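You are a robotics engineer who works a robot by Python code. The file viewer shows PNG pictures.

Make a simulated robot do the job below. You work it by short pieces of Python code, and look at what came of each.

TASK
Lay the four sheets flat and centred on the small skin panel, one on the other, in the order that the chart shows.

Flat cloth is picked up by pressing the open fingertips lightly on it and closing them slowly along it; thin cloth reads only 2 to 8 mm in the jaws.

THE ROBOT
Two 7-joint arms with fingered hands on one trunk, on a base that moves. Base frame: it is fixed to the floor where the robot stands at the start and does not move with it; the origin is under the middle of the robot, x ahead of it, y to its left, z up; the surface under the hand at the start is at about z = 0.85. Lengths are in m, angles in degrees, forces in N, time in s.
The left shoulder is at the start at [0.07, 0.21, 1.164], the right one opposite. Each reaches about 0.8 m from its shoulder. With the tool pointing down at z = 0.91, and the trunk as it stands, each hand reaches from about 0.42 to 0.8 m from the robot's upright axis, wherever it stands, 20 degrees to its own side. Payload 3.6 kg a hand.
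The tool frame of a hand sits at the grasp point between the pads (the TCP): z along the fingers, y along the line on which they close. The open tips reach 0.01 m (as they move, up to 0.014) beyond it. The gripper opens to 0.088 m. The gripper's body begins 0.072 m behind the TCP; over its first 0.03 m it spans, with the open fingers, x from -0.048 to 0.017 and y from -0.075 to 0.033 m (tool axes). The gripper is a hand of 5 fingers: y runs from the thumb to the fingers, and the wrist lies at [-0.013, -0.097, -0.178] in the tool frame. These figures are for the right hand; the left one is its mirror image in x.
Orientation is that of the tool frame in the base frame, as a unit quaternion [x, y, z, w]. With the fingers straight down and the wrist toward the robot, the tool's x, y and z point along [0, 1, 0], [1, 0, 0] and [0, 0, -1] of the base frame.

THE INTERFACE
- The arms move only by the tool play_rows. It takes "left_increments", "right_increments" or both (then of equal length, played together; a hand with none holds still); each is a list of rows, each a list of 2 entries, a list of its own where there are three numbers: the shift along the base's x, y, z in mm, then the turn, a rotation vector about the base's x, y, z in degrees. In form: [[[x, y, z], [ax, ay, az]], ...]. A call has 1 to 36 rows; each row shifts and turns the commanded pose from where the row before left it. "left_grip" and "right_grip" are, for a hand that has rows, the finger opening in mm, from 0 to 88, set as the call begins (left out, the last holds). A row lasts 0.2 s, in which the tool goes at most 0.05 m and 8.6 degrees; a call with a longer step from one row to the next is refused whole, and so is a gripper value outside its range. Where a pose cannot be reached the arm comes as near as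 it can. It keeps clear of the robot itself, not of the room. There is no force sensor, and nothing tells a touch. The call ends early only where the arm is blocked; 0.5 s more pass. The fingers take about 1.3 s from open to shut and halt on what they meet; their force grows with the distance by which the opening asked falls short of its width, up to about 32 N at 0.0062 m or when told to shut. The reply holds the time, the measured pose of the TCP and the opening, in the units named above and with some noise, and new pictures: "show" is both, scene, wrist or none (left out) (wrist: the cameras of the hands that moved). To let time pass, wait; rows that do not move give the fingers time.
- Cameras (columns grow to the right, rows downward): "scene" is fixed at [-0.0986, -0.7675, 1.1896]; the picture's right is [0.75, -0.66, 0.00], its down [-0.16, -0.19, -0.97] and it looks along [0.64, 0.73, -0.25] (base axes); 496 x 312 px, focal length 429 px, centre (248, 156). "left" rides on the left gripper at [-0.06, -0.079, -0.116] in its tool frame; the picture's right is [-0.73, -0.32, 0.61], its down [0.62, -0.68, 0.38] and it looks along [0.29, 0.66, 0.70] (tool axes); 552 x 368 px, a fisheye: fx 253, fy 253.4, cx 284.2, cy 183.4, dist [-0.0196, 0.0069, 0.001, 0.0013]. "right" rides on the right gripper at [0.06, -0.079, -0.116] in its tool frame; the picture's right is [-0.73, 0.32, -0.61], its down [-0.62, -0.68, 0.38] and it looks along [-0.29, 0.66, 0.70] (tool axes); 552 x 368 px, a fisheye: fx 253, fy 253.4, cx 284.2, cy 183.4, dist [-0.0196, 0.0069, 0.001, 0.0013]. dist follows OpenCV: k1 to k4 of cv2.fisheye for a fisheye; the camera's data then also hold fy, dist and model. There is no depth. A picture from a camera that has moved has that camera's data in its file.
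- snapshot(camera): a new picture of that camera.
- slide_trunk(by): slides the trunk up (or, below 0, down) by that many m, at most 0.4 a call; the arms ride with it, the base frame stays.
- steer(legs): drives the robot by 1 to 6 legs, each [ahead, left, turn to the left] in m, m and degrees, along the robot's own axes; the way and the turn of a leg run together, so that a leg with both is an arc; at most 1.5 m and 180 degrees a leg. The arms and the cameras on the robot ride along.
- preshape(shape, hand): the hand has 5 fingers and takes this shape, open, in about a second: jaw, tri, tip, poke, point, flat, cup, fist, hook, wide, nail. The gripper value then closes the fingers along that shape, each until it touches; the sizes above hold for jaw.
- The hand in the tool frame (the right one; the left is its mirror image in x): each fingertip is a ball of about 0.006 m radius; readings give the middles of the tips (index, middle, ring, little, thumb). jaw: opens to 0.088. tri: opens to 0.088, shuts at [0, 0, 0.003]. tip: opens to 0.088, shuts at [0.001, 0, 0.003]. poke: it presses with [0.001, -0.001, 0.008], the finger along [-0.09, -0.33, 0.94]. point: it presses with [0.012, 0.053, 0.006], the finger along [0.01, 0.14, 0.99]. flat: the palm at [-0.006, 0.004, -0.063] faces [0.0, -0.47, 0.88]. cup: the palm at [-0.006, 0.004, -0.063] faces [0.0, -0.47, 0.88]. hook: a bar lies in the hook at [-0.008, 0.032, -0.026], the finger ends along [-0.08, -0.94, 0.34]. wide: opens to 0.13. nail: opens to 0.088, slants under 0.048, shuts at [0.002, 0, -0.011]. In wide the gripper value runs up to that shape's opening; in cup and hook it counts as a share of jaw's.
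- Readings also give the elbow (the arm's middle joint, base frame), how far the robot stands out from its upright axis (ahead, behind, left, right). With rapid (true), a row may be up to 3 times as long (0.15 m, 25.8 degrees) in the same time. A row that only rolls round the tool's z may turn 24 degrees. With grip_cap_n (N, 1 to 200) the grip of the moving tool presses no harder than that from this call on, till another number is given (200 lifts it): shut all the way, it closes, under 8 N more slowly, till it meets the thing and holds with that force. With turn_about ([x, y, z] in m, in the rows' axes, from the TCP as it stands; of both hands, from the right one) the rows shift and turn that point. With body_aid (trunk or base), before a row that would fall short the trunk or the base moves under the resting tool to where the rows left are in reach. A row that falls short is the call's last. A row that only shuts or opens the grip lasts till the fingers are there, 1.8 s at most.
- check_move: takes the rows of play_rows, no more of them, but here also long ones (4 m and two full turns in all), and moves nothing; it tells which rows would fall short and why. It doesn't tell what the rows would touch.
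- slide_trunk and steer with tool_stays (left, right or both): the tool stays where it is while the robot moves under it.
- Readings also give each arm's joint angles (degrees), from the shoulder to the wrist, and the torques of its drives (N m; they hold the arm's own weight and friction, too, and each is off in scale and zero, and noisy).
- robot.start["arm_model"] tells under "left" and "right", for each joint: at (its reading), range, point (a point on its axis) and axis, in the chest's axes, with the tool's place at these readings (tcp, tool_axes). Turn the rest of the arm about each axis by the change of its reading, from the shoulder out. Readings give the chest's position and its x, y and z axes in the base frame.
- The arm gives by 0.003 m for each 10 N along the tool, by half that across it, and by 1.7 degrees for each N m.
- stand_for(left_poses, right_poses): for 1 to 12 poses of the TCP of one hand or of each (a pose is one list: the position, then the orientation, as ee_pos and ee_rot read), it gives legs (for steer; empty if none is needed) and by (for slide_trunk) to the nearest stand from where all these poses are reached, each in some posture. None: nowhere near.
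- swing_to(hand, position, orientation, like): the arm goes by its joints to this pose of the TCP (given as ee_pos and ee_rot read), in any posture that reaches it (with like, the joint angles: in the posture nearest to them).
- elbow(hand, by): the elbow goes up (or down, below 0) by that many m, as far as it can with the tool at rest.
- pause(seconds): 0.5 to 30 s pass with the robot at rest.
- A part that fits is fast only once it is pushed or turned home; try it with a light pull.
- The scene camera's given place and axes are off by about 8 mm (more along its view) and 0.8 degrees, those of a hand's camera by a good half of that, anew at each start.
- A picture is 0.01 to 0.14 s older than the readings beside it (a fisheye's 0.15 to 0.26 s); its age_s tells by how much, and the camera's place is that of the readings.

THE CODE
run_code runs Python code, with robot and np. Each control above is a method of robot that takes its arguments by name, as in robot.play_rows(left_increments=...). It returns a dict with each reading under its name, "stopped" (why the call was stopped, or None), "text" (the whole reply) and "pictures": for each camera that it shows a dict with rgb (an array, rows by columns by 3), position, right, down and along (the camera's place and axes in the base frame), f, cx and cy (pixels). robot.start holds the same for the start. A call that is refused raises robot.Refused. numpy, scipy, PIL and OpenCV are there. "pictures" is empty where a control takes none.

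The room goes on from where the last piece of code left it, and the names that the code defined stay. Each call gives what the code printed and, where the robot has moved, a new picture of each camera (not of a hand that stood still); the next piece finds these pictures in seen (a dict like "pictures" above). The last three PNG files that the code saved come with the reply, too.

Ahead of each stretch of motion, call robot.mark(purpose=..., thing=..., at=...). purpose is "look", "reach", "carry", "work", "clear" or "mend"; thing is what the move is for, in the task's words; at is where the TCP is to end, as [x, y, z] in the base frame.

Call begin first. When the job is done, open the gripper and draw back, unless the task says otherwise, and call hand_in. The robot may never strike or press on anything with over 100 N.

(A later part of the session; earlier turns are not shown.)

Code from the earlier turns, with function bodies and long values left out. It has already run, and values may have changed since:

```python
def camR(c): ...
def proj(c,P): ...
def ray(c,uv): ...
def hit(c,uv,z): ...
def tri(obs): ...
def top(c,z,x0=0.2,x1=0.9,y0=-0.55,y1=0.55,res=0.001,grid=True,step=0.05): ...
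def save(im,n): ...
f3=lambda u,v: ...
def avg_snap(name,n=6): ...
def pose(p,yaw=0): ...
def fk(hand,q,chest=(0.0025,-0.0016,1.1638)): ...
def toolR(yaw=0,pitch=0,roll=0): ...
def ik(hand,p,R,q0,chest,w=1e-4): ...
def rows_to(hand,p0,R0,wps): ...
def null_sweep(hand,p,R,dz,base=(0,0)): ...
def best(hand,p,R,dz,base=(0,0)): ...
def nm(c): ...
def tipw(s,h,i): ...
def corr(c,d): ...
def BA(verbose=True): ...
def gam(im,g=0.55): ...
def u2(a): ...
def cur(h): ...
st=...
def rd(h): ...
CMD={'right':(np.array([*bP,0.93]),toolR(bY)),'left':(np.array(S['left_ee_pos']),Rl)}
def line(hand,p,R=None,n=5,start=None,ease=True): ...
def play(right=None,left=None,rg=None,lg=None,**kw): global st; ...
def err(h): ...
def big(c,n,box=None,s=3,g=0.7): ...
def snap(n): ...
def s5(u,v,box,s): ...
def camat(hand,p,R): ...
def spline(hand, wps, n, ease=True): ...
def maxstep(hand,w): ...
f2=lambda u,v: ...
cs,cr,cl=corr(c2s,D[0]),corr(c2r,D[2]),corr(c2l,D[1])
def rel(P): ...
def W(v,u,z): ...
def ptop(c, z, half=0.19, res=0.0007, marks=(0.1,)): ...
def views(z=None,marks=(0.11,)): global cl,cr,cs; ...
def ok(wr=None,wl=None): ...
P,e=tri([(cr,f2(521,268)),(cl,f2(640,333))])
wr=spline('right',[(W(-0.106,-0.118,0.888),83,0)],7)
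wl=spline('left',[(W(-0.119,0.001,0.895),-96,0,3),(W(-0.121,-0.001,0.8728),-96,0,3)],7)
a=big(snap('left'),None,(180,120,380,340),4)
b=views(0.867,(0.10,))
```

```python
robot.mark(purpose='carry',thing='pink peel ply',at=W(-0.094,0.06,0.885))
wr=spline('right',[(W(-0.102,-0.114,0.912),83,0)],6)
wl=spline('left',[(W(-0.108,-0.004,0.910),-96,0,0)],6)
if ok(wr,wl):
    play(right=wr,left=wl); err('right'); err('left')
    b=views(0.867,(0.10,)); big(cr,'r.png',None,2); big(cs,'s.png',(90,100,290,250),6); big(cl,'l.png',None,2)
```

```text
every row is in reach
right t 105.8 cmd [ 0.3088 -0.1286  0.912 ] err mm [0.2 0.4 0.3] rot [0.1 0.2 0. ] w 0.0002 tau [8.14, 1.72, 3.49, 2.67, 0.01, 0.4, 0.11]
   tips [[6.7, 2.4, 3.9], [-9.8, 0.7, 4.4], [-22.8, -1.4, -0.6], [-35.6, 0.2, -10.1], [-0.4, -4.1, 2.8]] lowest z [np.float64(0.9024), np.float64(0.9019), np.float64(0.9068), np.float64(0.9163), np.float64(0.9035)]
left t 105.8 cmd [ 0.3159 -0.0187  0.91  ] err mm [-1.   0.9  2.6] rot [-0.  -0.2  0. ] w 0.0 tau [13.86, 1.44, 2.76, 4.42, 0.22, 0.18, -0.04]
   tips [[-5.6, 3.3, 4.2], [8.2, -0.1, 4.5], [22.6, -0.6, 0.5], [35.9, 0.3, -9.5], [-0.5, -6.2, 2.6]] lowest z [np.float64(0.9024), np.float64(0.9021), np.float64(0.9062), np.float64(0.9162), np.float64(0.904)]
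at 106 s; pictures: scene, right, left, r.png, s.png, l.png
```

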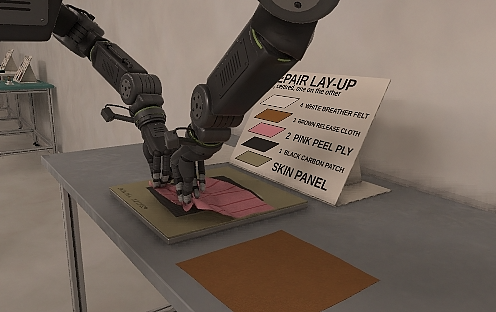

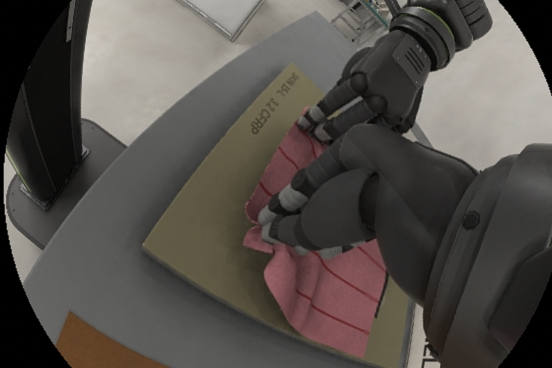

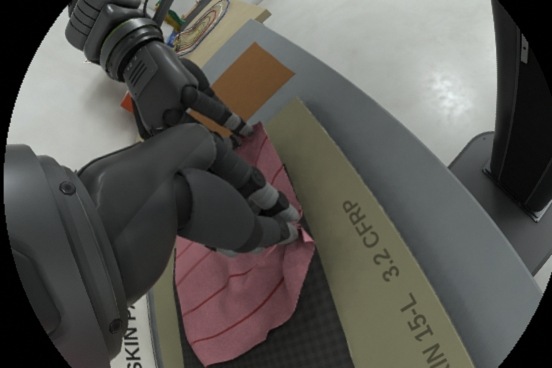

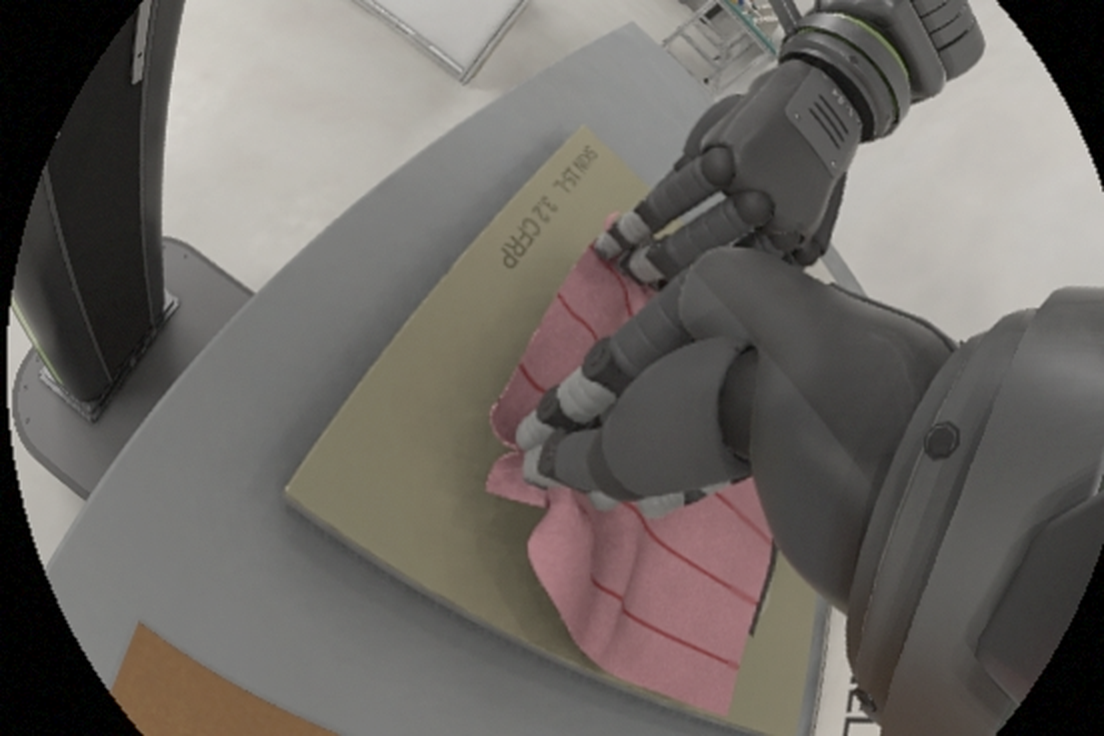

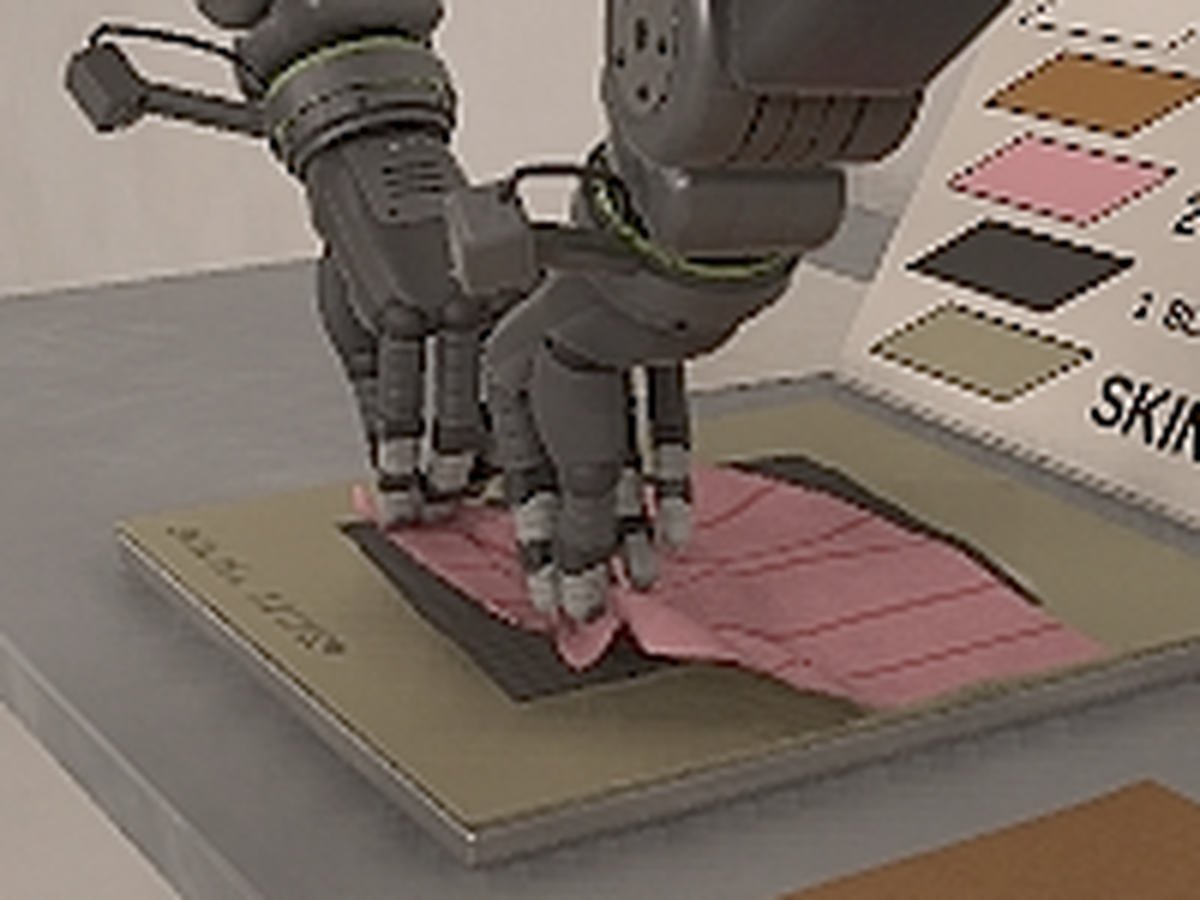

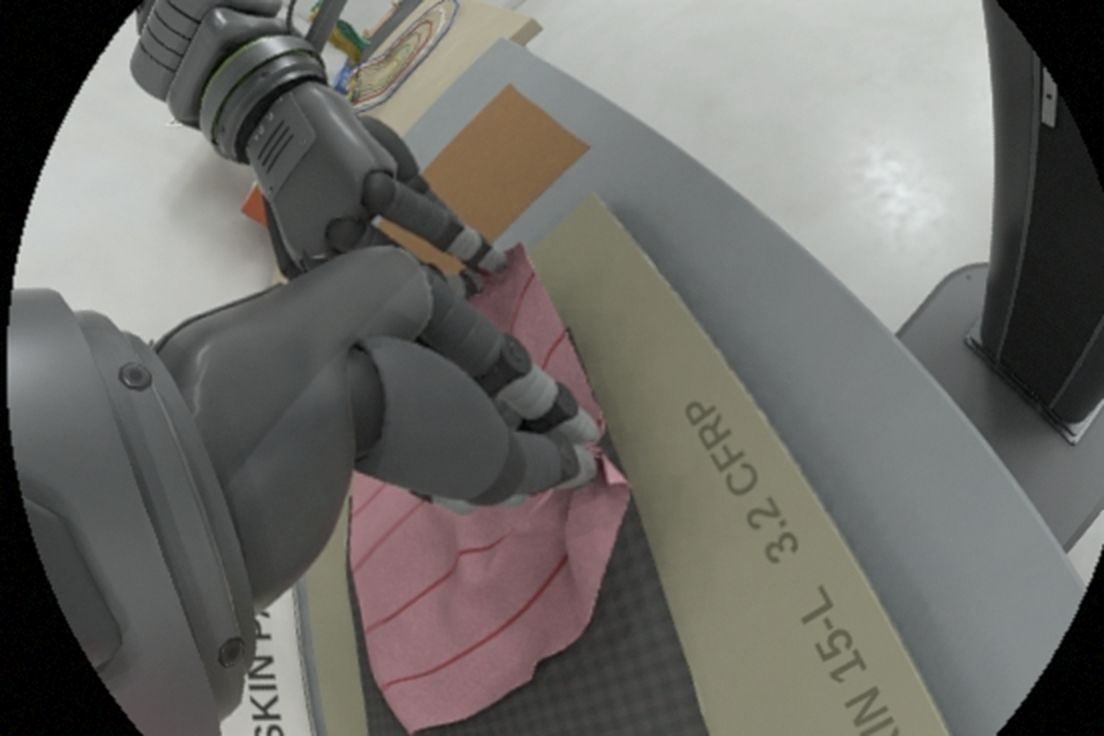

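```python
path=[(-0.07,0.0,0.96),(-0.02,0.0,1.015),(0.05,0.002,1.062),(0.10,0.012,1.095),(0.115,0.04,1.10)]
wr=spline('right',[(W(v,-0.115+du,z),83,0) for v,du,z in path],22)
wl=spline('left',[(W(v,0.002+du,z-0.0015),-97,0,0) for v,du,z in path],22)
sp=[np.linalg.norm(a[0]-b[0]) for a,b in zip(wr,wl)]; print(np.round(sp,3),maxstep('right',wr))
if ok(wr,wl):
    play(right=wr,left=wl); err('right'); err('left')
    b=views(0.867,(0.10,)); save(np.hstack(b),'z.png'); big(cs,'s.png',(120,40,340,250),5); save(np.vstack([big(cl,None,None,2),big(cr,None,None,2)]),'l.png')
```

```text
[0.111 0.112 0.114 0.115 0.116 0.117 0.118 0.118 0.117 0.117 0.117 0.117
 0.117 0.117 0.117 0.117 0.117 0.117 0.117 0.117 0.117 0.117] (np.float64(18.9), np.float64(0.0))
every row is in reach
right t 110.6 cmd [ 0.5289 -0.1156  1.1   ] err mm [ 0.5 -0.5  0.3] rot [0.1 0.2 0. ] w 0.0002 tau [14.25, -0.02, 5.22, -0.17, 0.0, 0.06, 0.1]
   tips [[6.2, 3.0, 3.9], [-9.8, 0.7, 4.4], [-22.8, -1.4, -0.6], [-35.6, 0.2, -10.1], [-0.4, -4.1, 2.8]] lowest z [np.float64(1.0904), np.float64(1.0899), np.float64(1.0948), np.float64(1.1043), np.float64(1.0915)]
left t 110.6 cmd [5.4280e-01 6.0000e-04 1.0985e+00] err mm [0.2 0.7 0.6] rot [-0.1  0.   0.2] w 0.0 tau [19.62, 1.99, 3.68, 1.06, 0.12, -0.12, -0.06]
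   tips [[-5.6, 3.3, 4.2], [8.2, -0.1, 4.5], [22.6, -0.6, 0.5], [35.9, 0.3, -9.5], [-1.2, -5.3, 2.7]] lowest z [np.float64(1.0889), np.float64(1.0886), np.float64(1.0926), np.float64(1.1026), np.float64(1.0904)]
at 111 s; pictures: scene, right, left, z.png, s.png, l.png
```

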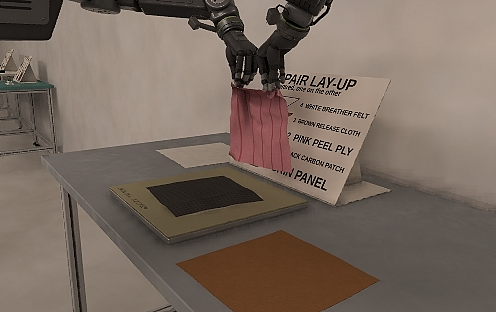

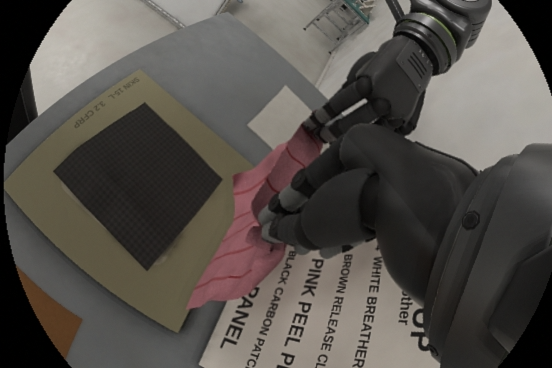

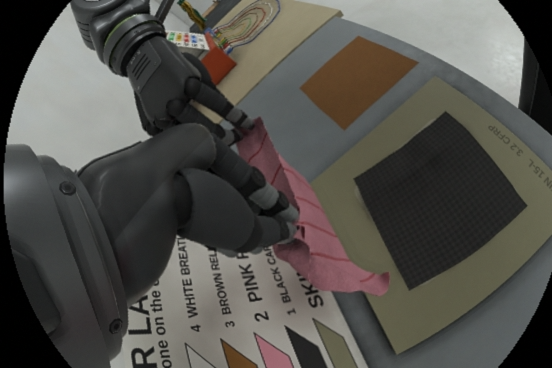

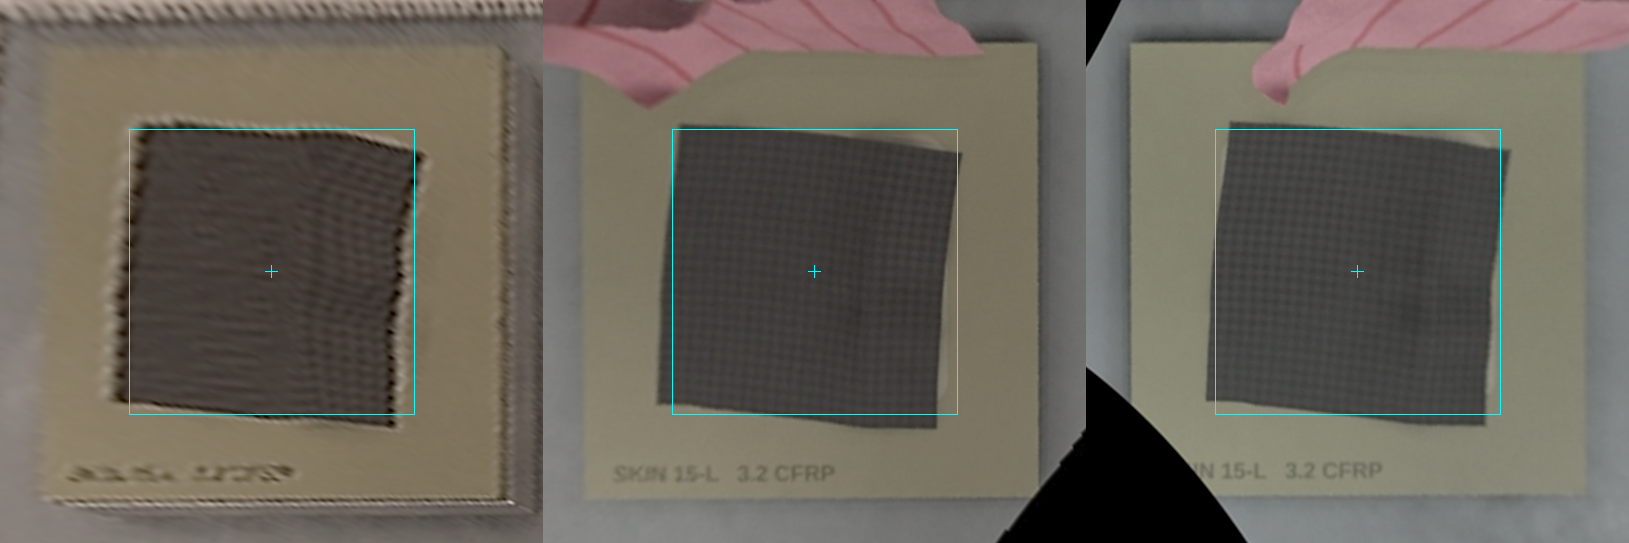

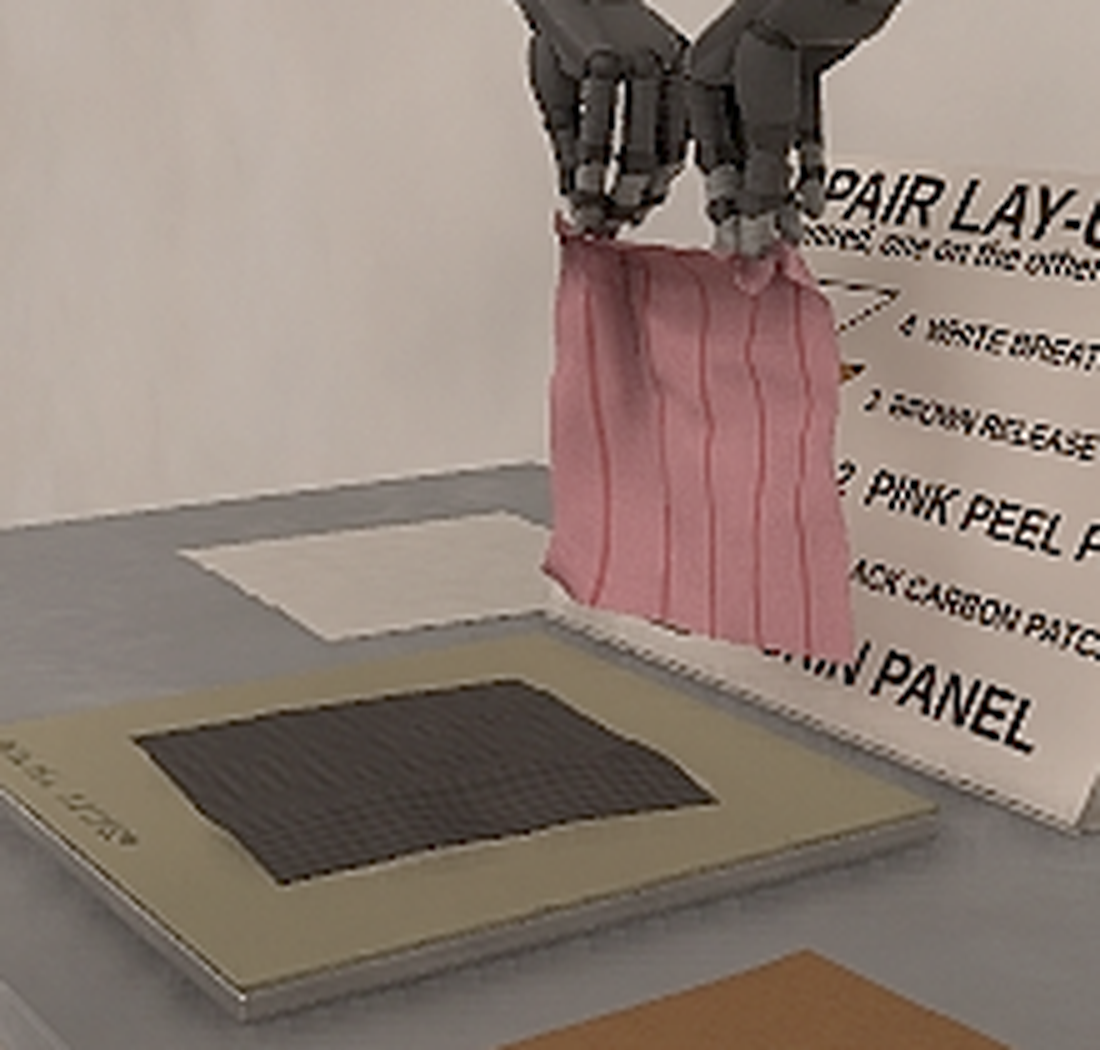

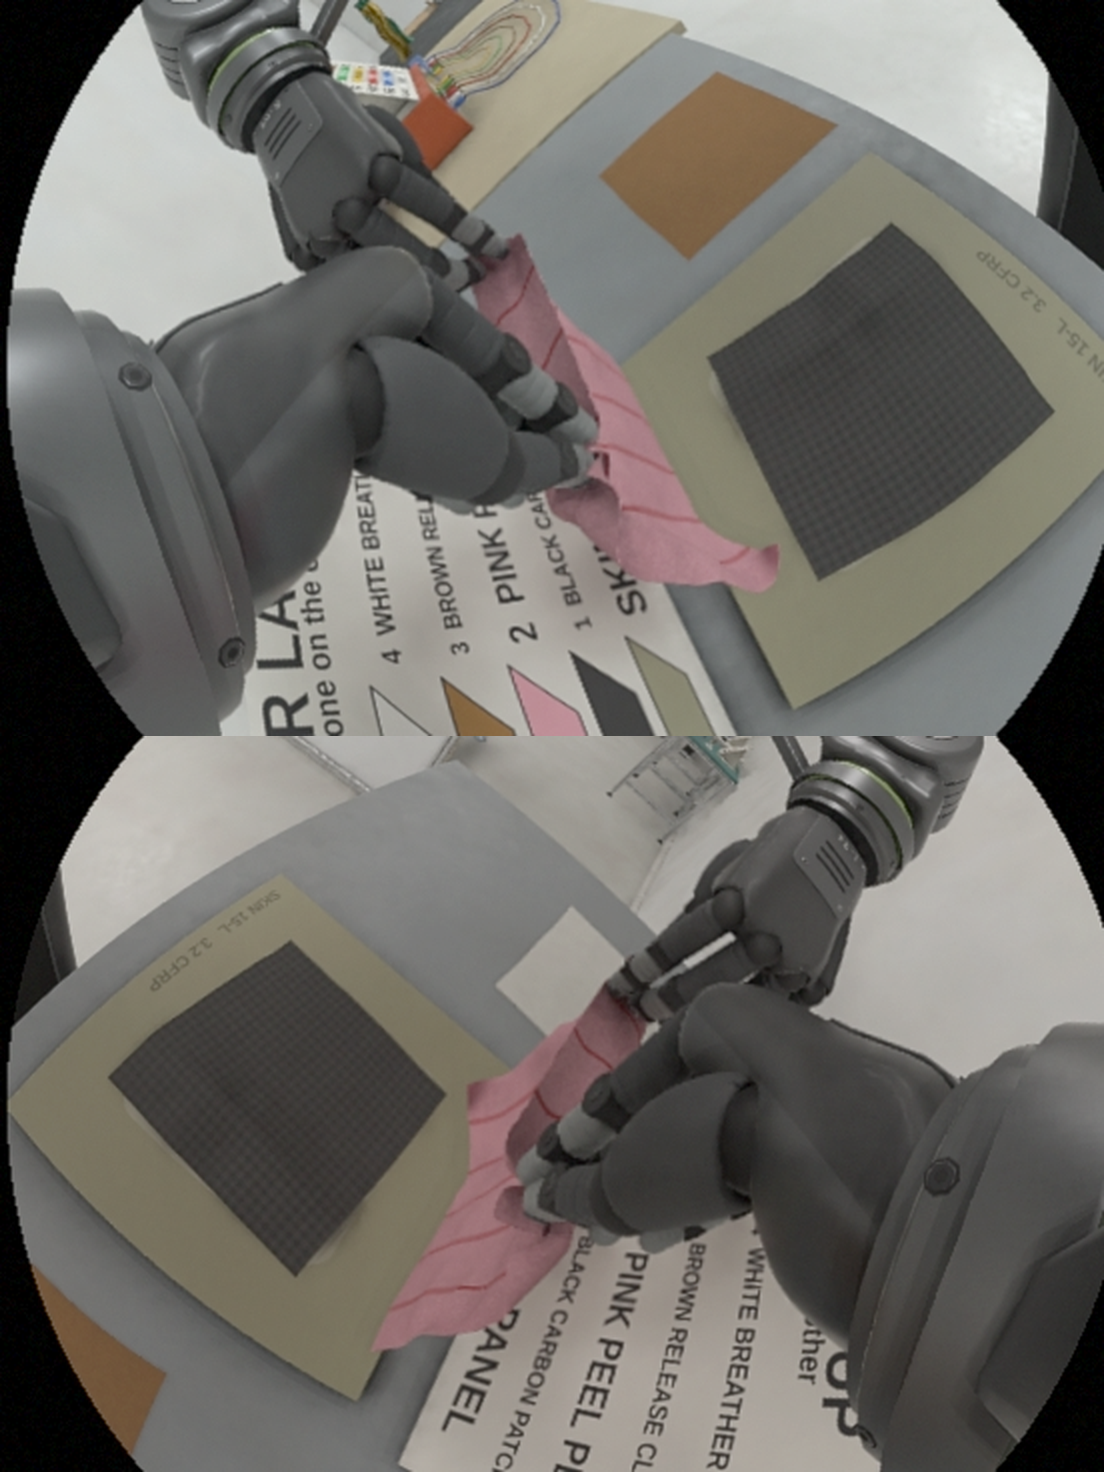

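```python
bs=(120,40)
for n,o in {'BL':[(cs,s5(541,568,bs,5)),(cr,f2(468,1085-736)),(cl,f2(778,546))],'BR':[(cs,s5(853,660,bs,5)),(cr,f2(373,1350-736))],
 's1':[(cs,s5(592,606,bs,5)),(cl,f2(748,549))],'s2':[(cs,s5(667,624,bs,5)),(cl,f2(697,521))],'s3':[(cs,s5(714,638,bs,5)),(cr,f2(437,1243-736))],'s5':[(cs,s5(808,657,bs,5)),(cr,f2(389,1311-736))]}.items():
    P,e=tri(o); print(n,rel(P),np.round(e,1).tolist())
print(rel(cur('left')[0]),rel(cur('right')[0]))
```

```text
BL [0.1046 0.0671 0.9299] [[0.5, -0.4], [-0.2, 0.6], [1.6, 0.1]]
BR [ 0.1388 -0.1234  0.9245] [[-0.3, 0.0], [0.2, 0.4]]
s1 [0.1251 0.0534 0.9103] [[0.5, -0.2], [1.0, -0.1]]
s2 [0.1455 0.0179 0.9069] [[0.8, -0.3], [1.5, -0.0]]
s3 [ 0.1411 -0.0336  0.9121] [[2.8, 0.0], [-1.9, -4.5]]
s5 [ 0.1374 -0.096   0.9193] [[0.0, 0.0], [-0.0, -0.0]]
[0.1151 0.0427 1.0991] [ 0.1155 -0.0755  1.1003]
at 111 s; pictures: none, as the robot has not moved
```

```python
path=[(0.112,0.010,1.056),(0.07,0.010,1.042),(0.02,0.010,1.012),(-0.03,0.010,0.97),(-0.066,0.010,0.928)]
wr=spline('right',[(W(v,-0.075+du,z),83,0) for v,du,z in path],22)
wl=spline('left',[(W(v,0.042+du,z-0.0015),-97,0,0) for v,du,z in path],22)
if ok(wr,wl):
    play(right=wr,left=wl); err('right'); err('left')
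    b=views(0.868,(0.11,)); save(np.hstack(b),'z.png'); big(cs,'s.png',(100,90,320,250),6); save(np.vstack([big(cl,None,None,2),big(cr,None,None,2)]),'l.png')
```

```text
every row is in reach
right t 116.2 cmd [ 0.3504 -0.0842  0.928 ] err mm [ 1.  -0.3 -0.1] rot [0.1 0.2 0. ] w 0.0002 tau [9.55, 2.16, 3.3, 1.89, -0.08, -0.16, 0.08]
   tips [[6.2, 3.0, 3.9], [-9.8, 0.7, 4.4], [-22.8, -1.4, -0.6], [-35.6, 0.2, -10.1], [-0.4, -4.1, 2.8]] lowest z [np.float64(0.918), np.float64(0.9175), np.float64(0.9224), np.float64(0.9319), np.float64(0.9191)]
left t 116.2 cmd [0.3642 0.032  0.9265] err mm [0.1 1.  0.9] rot [0.  0.  0.2] w 0.0 tau [13.7, 2.66, 2.64, 2.73, -0.08, -0.14, 0.0]
   tips [[-5.6, 3.3, 4.2], [8.2, 0.7, 5.7], [22.6, -0.6, 0.5], [35.9, 0.3, -9.5], [-1.2, -5.3, 2.7]] lowest z [np.float64(0.9172), np.float64(0.9157), np.float64(0.9209), np.float64(0.9309), np.float64(0.9187)]
at 116 s; pictures: scene, right, left, z.png, s.png, l.png
```

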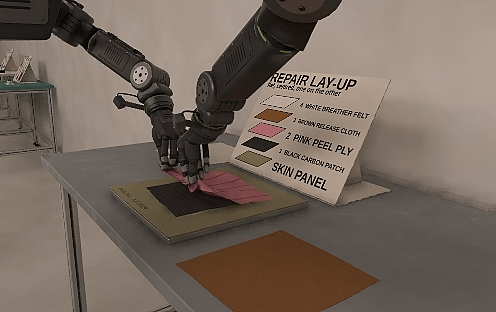

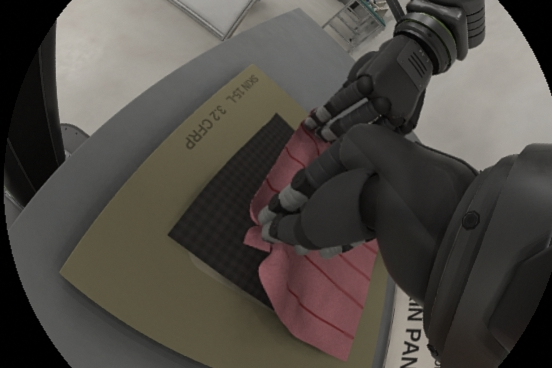

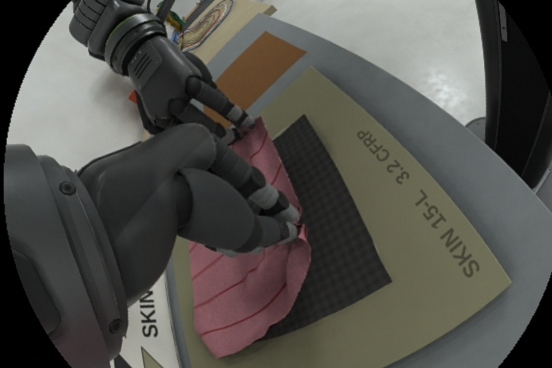

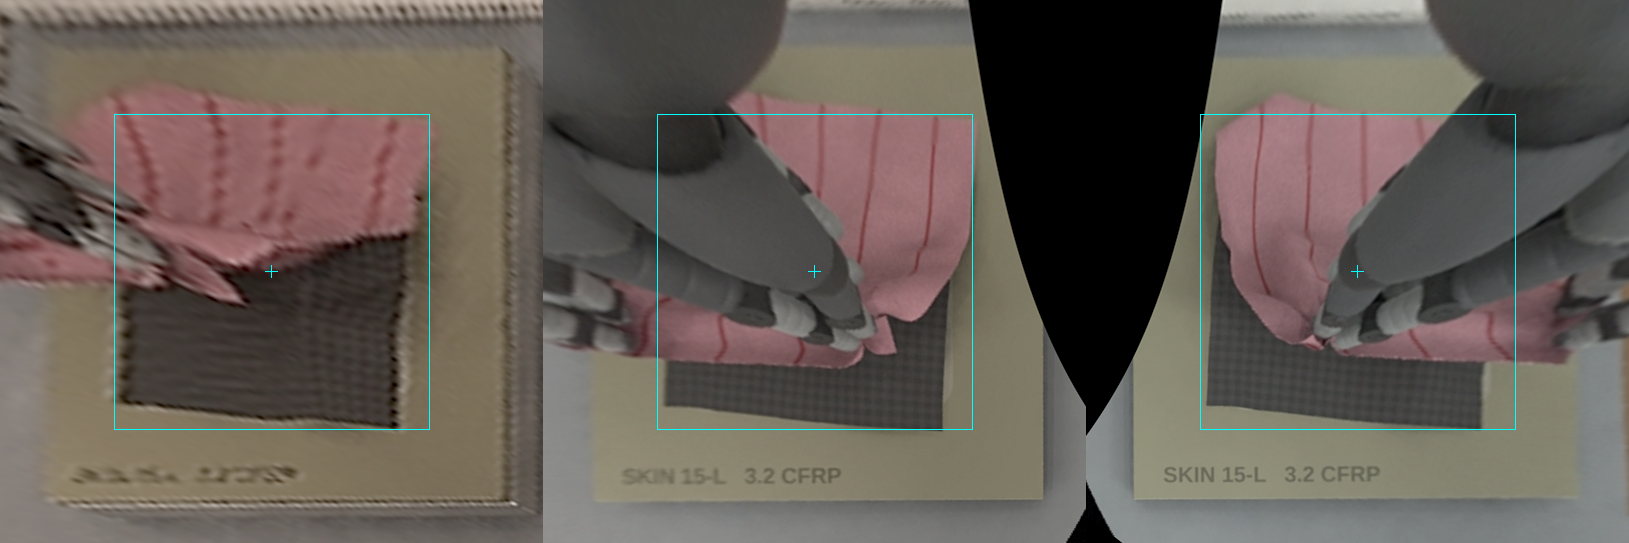

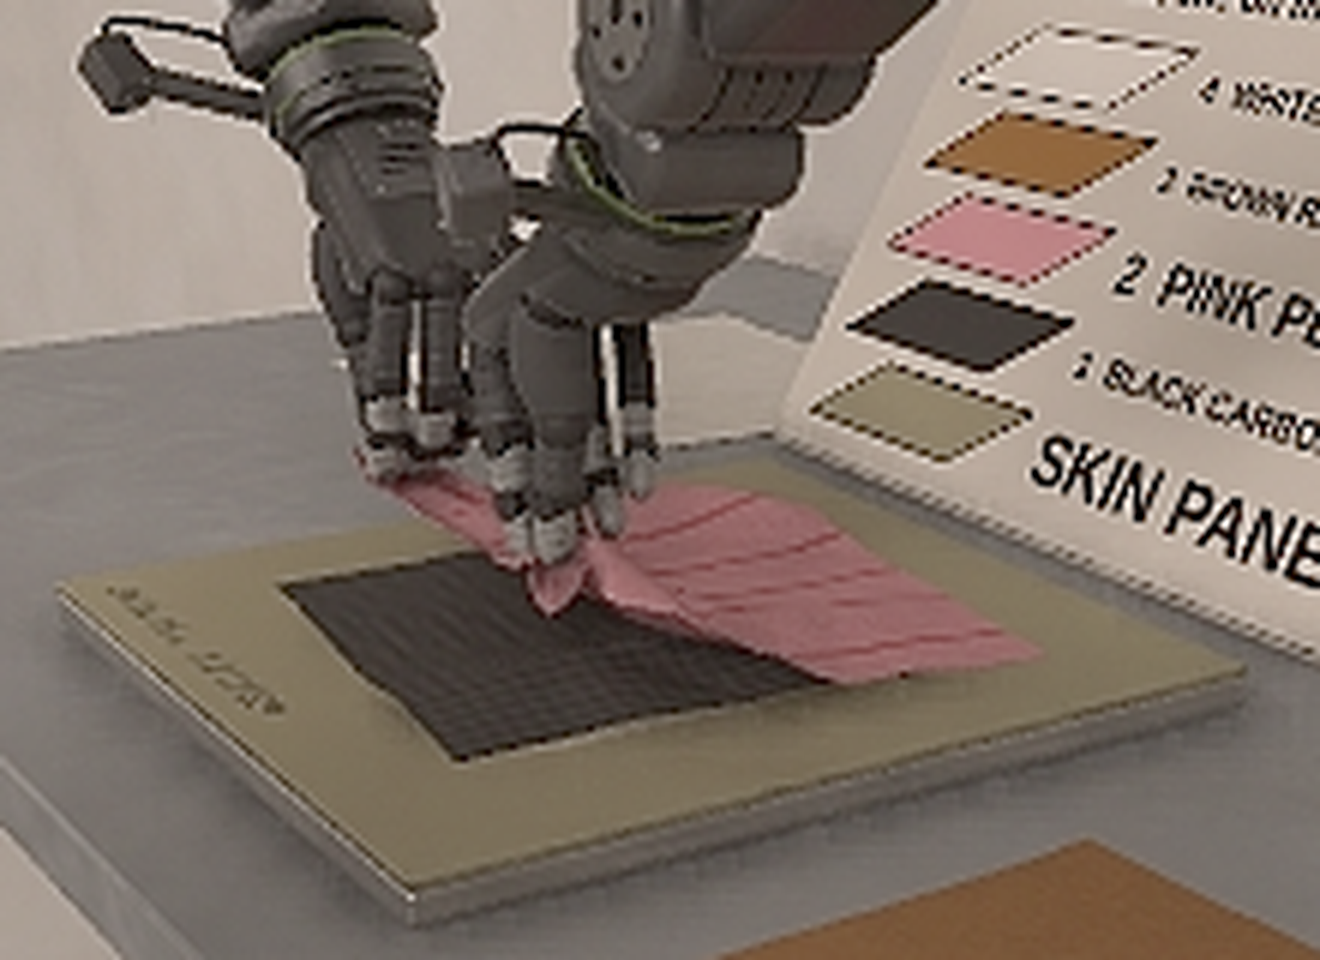

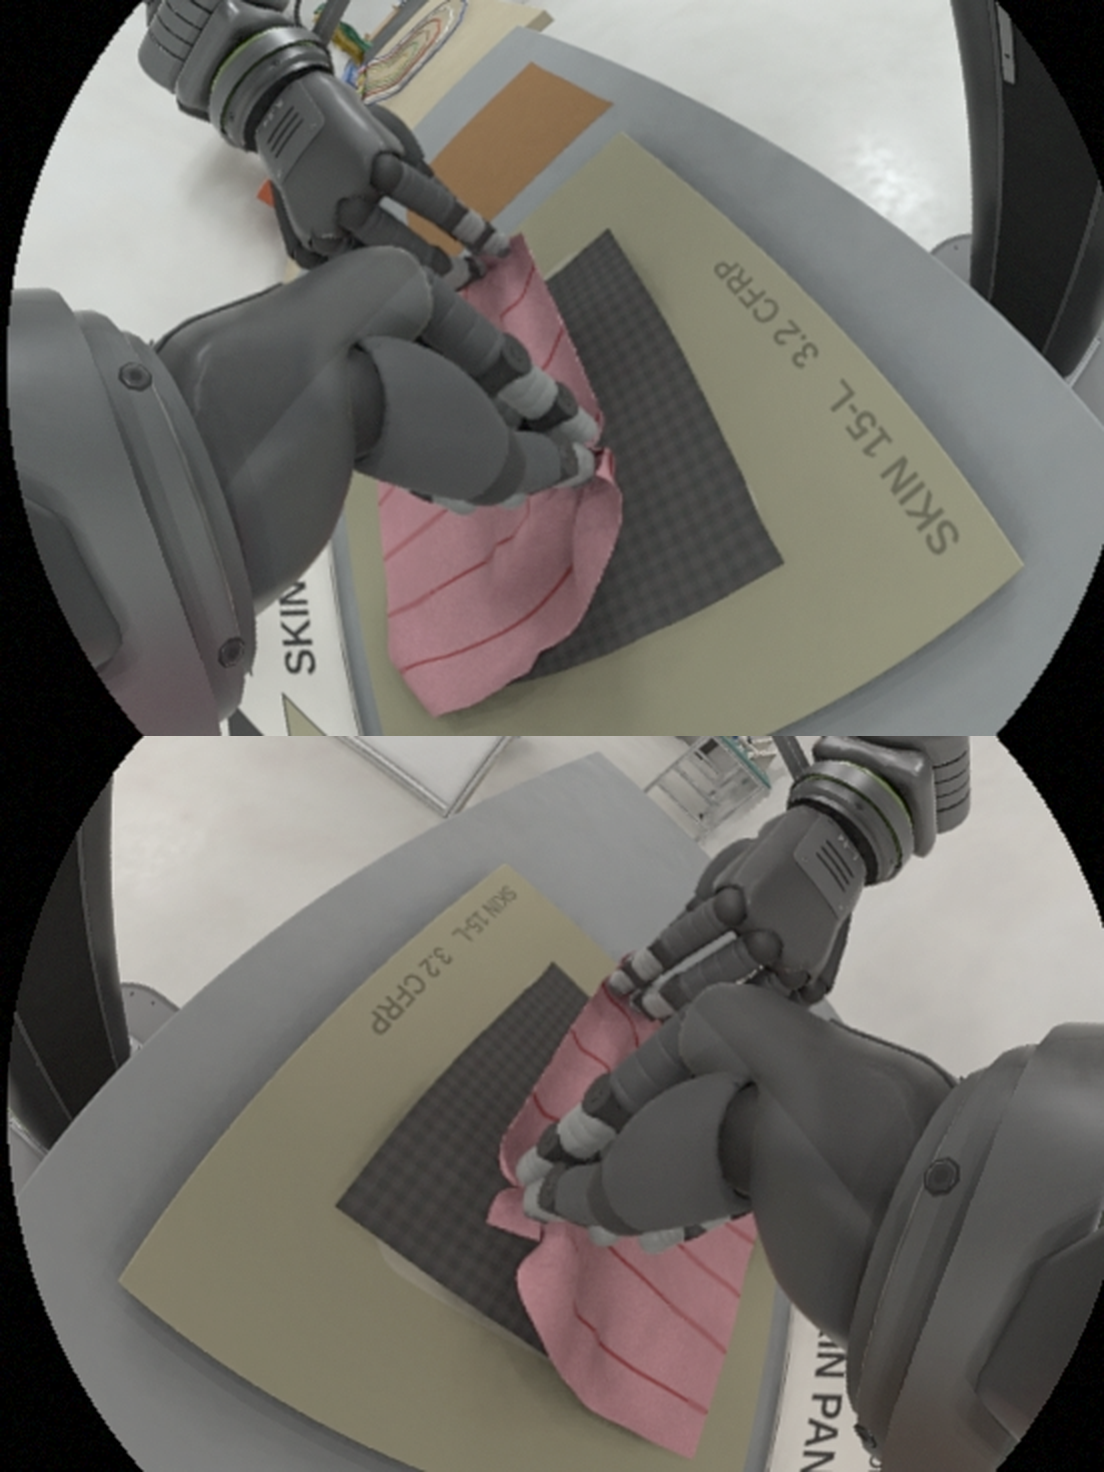

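```python
wr=spline('right',[(W(-0.084,-0.064,0.906),83,0),(W(-0.096,-0.064,0.888),83,0)],5)
wl=spline('left',[(W(-0.082,0.054,0.9045),-97,0),(W(-0.093,0.054,0.8865),-97,0)],5)
play(right=wr,left=wl); err('right'); err('left')
a=views(0.868,(0.11,))
robot.mark(purpose='clear',thing='pink peel ply',at=W(-0.093,0.08,0.888))
wr=spline('right',[(W(-0.096,-0.086,0.889),83,0)],3,ease=False)
wl=spline('left',[(W(-0.093,0.080,0.8875),-97,0)],3,ease=False)
play(right=wr+[wr[-1]],left=wl+[wl[-1]],rg=38,lg=46); err('right'); err('left')
b=views(0.868,(0.11,)); save(np.vstack([np.hstack(a),np.hstack(b)]),'z.png'); big(cs,'s.png',(100,90,320,250),6); save(np.vstack([big(cl,None,None,2),big(cr,None,None,2)]),'l.png')
```

```text
right t 117.7 cmd [ 0.3207 -0.0797  0.888 ] err mm [-0.4 -0.   0.8] rot [0.1 0.2 0.1] w 0.0002 tau [8.58, 3.68, 3.12, 2.58, -0.03, -0.15, 0.11]
   tips [[6.2, 3.0, 3.9], [-9.8, 0.7, 4.4], [-22.8, -1.4, -0.6], [-35.6, 0.2, -10.1], [-0.4, -4.1, 2.8]] lowest z [np.float64(0.8789), np.float64(0.8784), np.float64(0.8833), np.float64(0.8928), np.float64(0.88)]
left t 117.7 cmd [0.3377 0.0372 0.8865] err mm [-0.6  0.8  1.8] rot [-0.1  0.   0.2] w 0.0 tau [13.14, 3.39, 2.27, 3.0, -0.07, -0.19, -0.01]
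   tips [[-5.6, 3.3, 4.2], [8.2, 0.7, 5.7], [22.6, -0.6, 0.5], [35.9, 0.3, -9.5], [-1.2, -5.3, 2.7]] lowest z [np.float64(0.8781), np.float64(0.8766), np.float64(0.8818), np.float64(0.8918), np.float64(0.8796)]
right t 119.1 cmd [ 0.3181 -0.1015  0.889 ] err mm [ 0.8 -0.7  0.6] rot [0.1 0.2 0. ] w 0.0382 tau [8.3, 2.2, 3.51, 2.67, -0.06, 0.49, 0.09]
   tips [[5.0, 25.0, 3.1], [-9.5, 24.8, 3.2], [-22.8, 25.4, -0.8], [-36.1, 27.3, -10.4], [0.2, -25.8, 1.9]] lowest z [np.float64(0.8806), np.float64(0.8804), np.float64(0.8844), np.float64(0.8939), np.float64(0.8817)]
left t 119.1 cmd [0.3407 0.063  0.8875] err mm [2.1 1.7 1.6] rot [0.  0.  0.2] w 0.0454 tau [13.25, 1.95, 2.67, 4.16, 0.26, 0.12, 0.09]
   tips [[-4.6, 28.7, 4.3], [9.0, 28.9, 2.5], [24.0, 28.7, 0.0], [35.0, 30.5, -10.2], [0.4, -29.2, 1.8]] lowest z [np.float64(0.8788), np.float64(0.8806), np.float64(0.8831), np.float64(0.8933), np.float64(0.8813)]
at 119 s; pictures: scene, right, left, z.png, s.png, l.png
```

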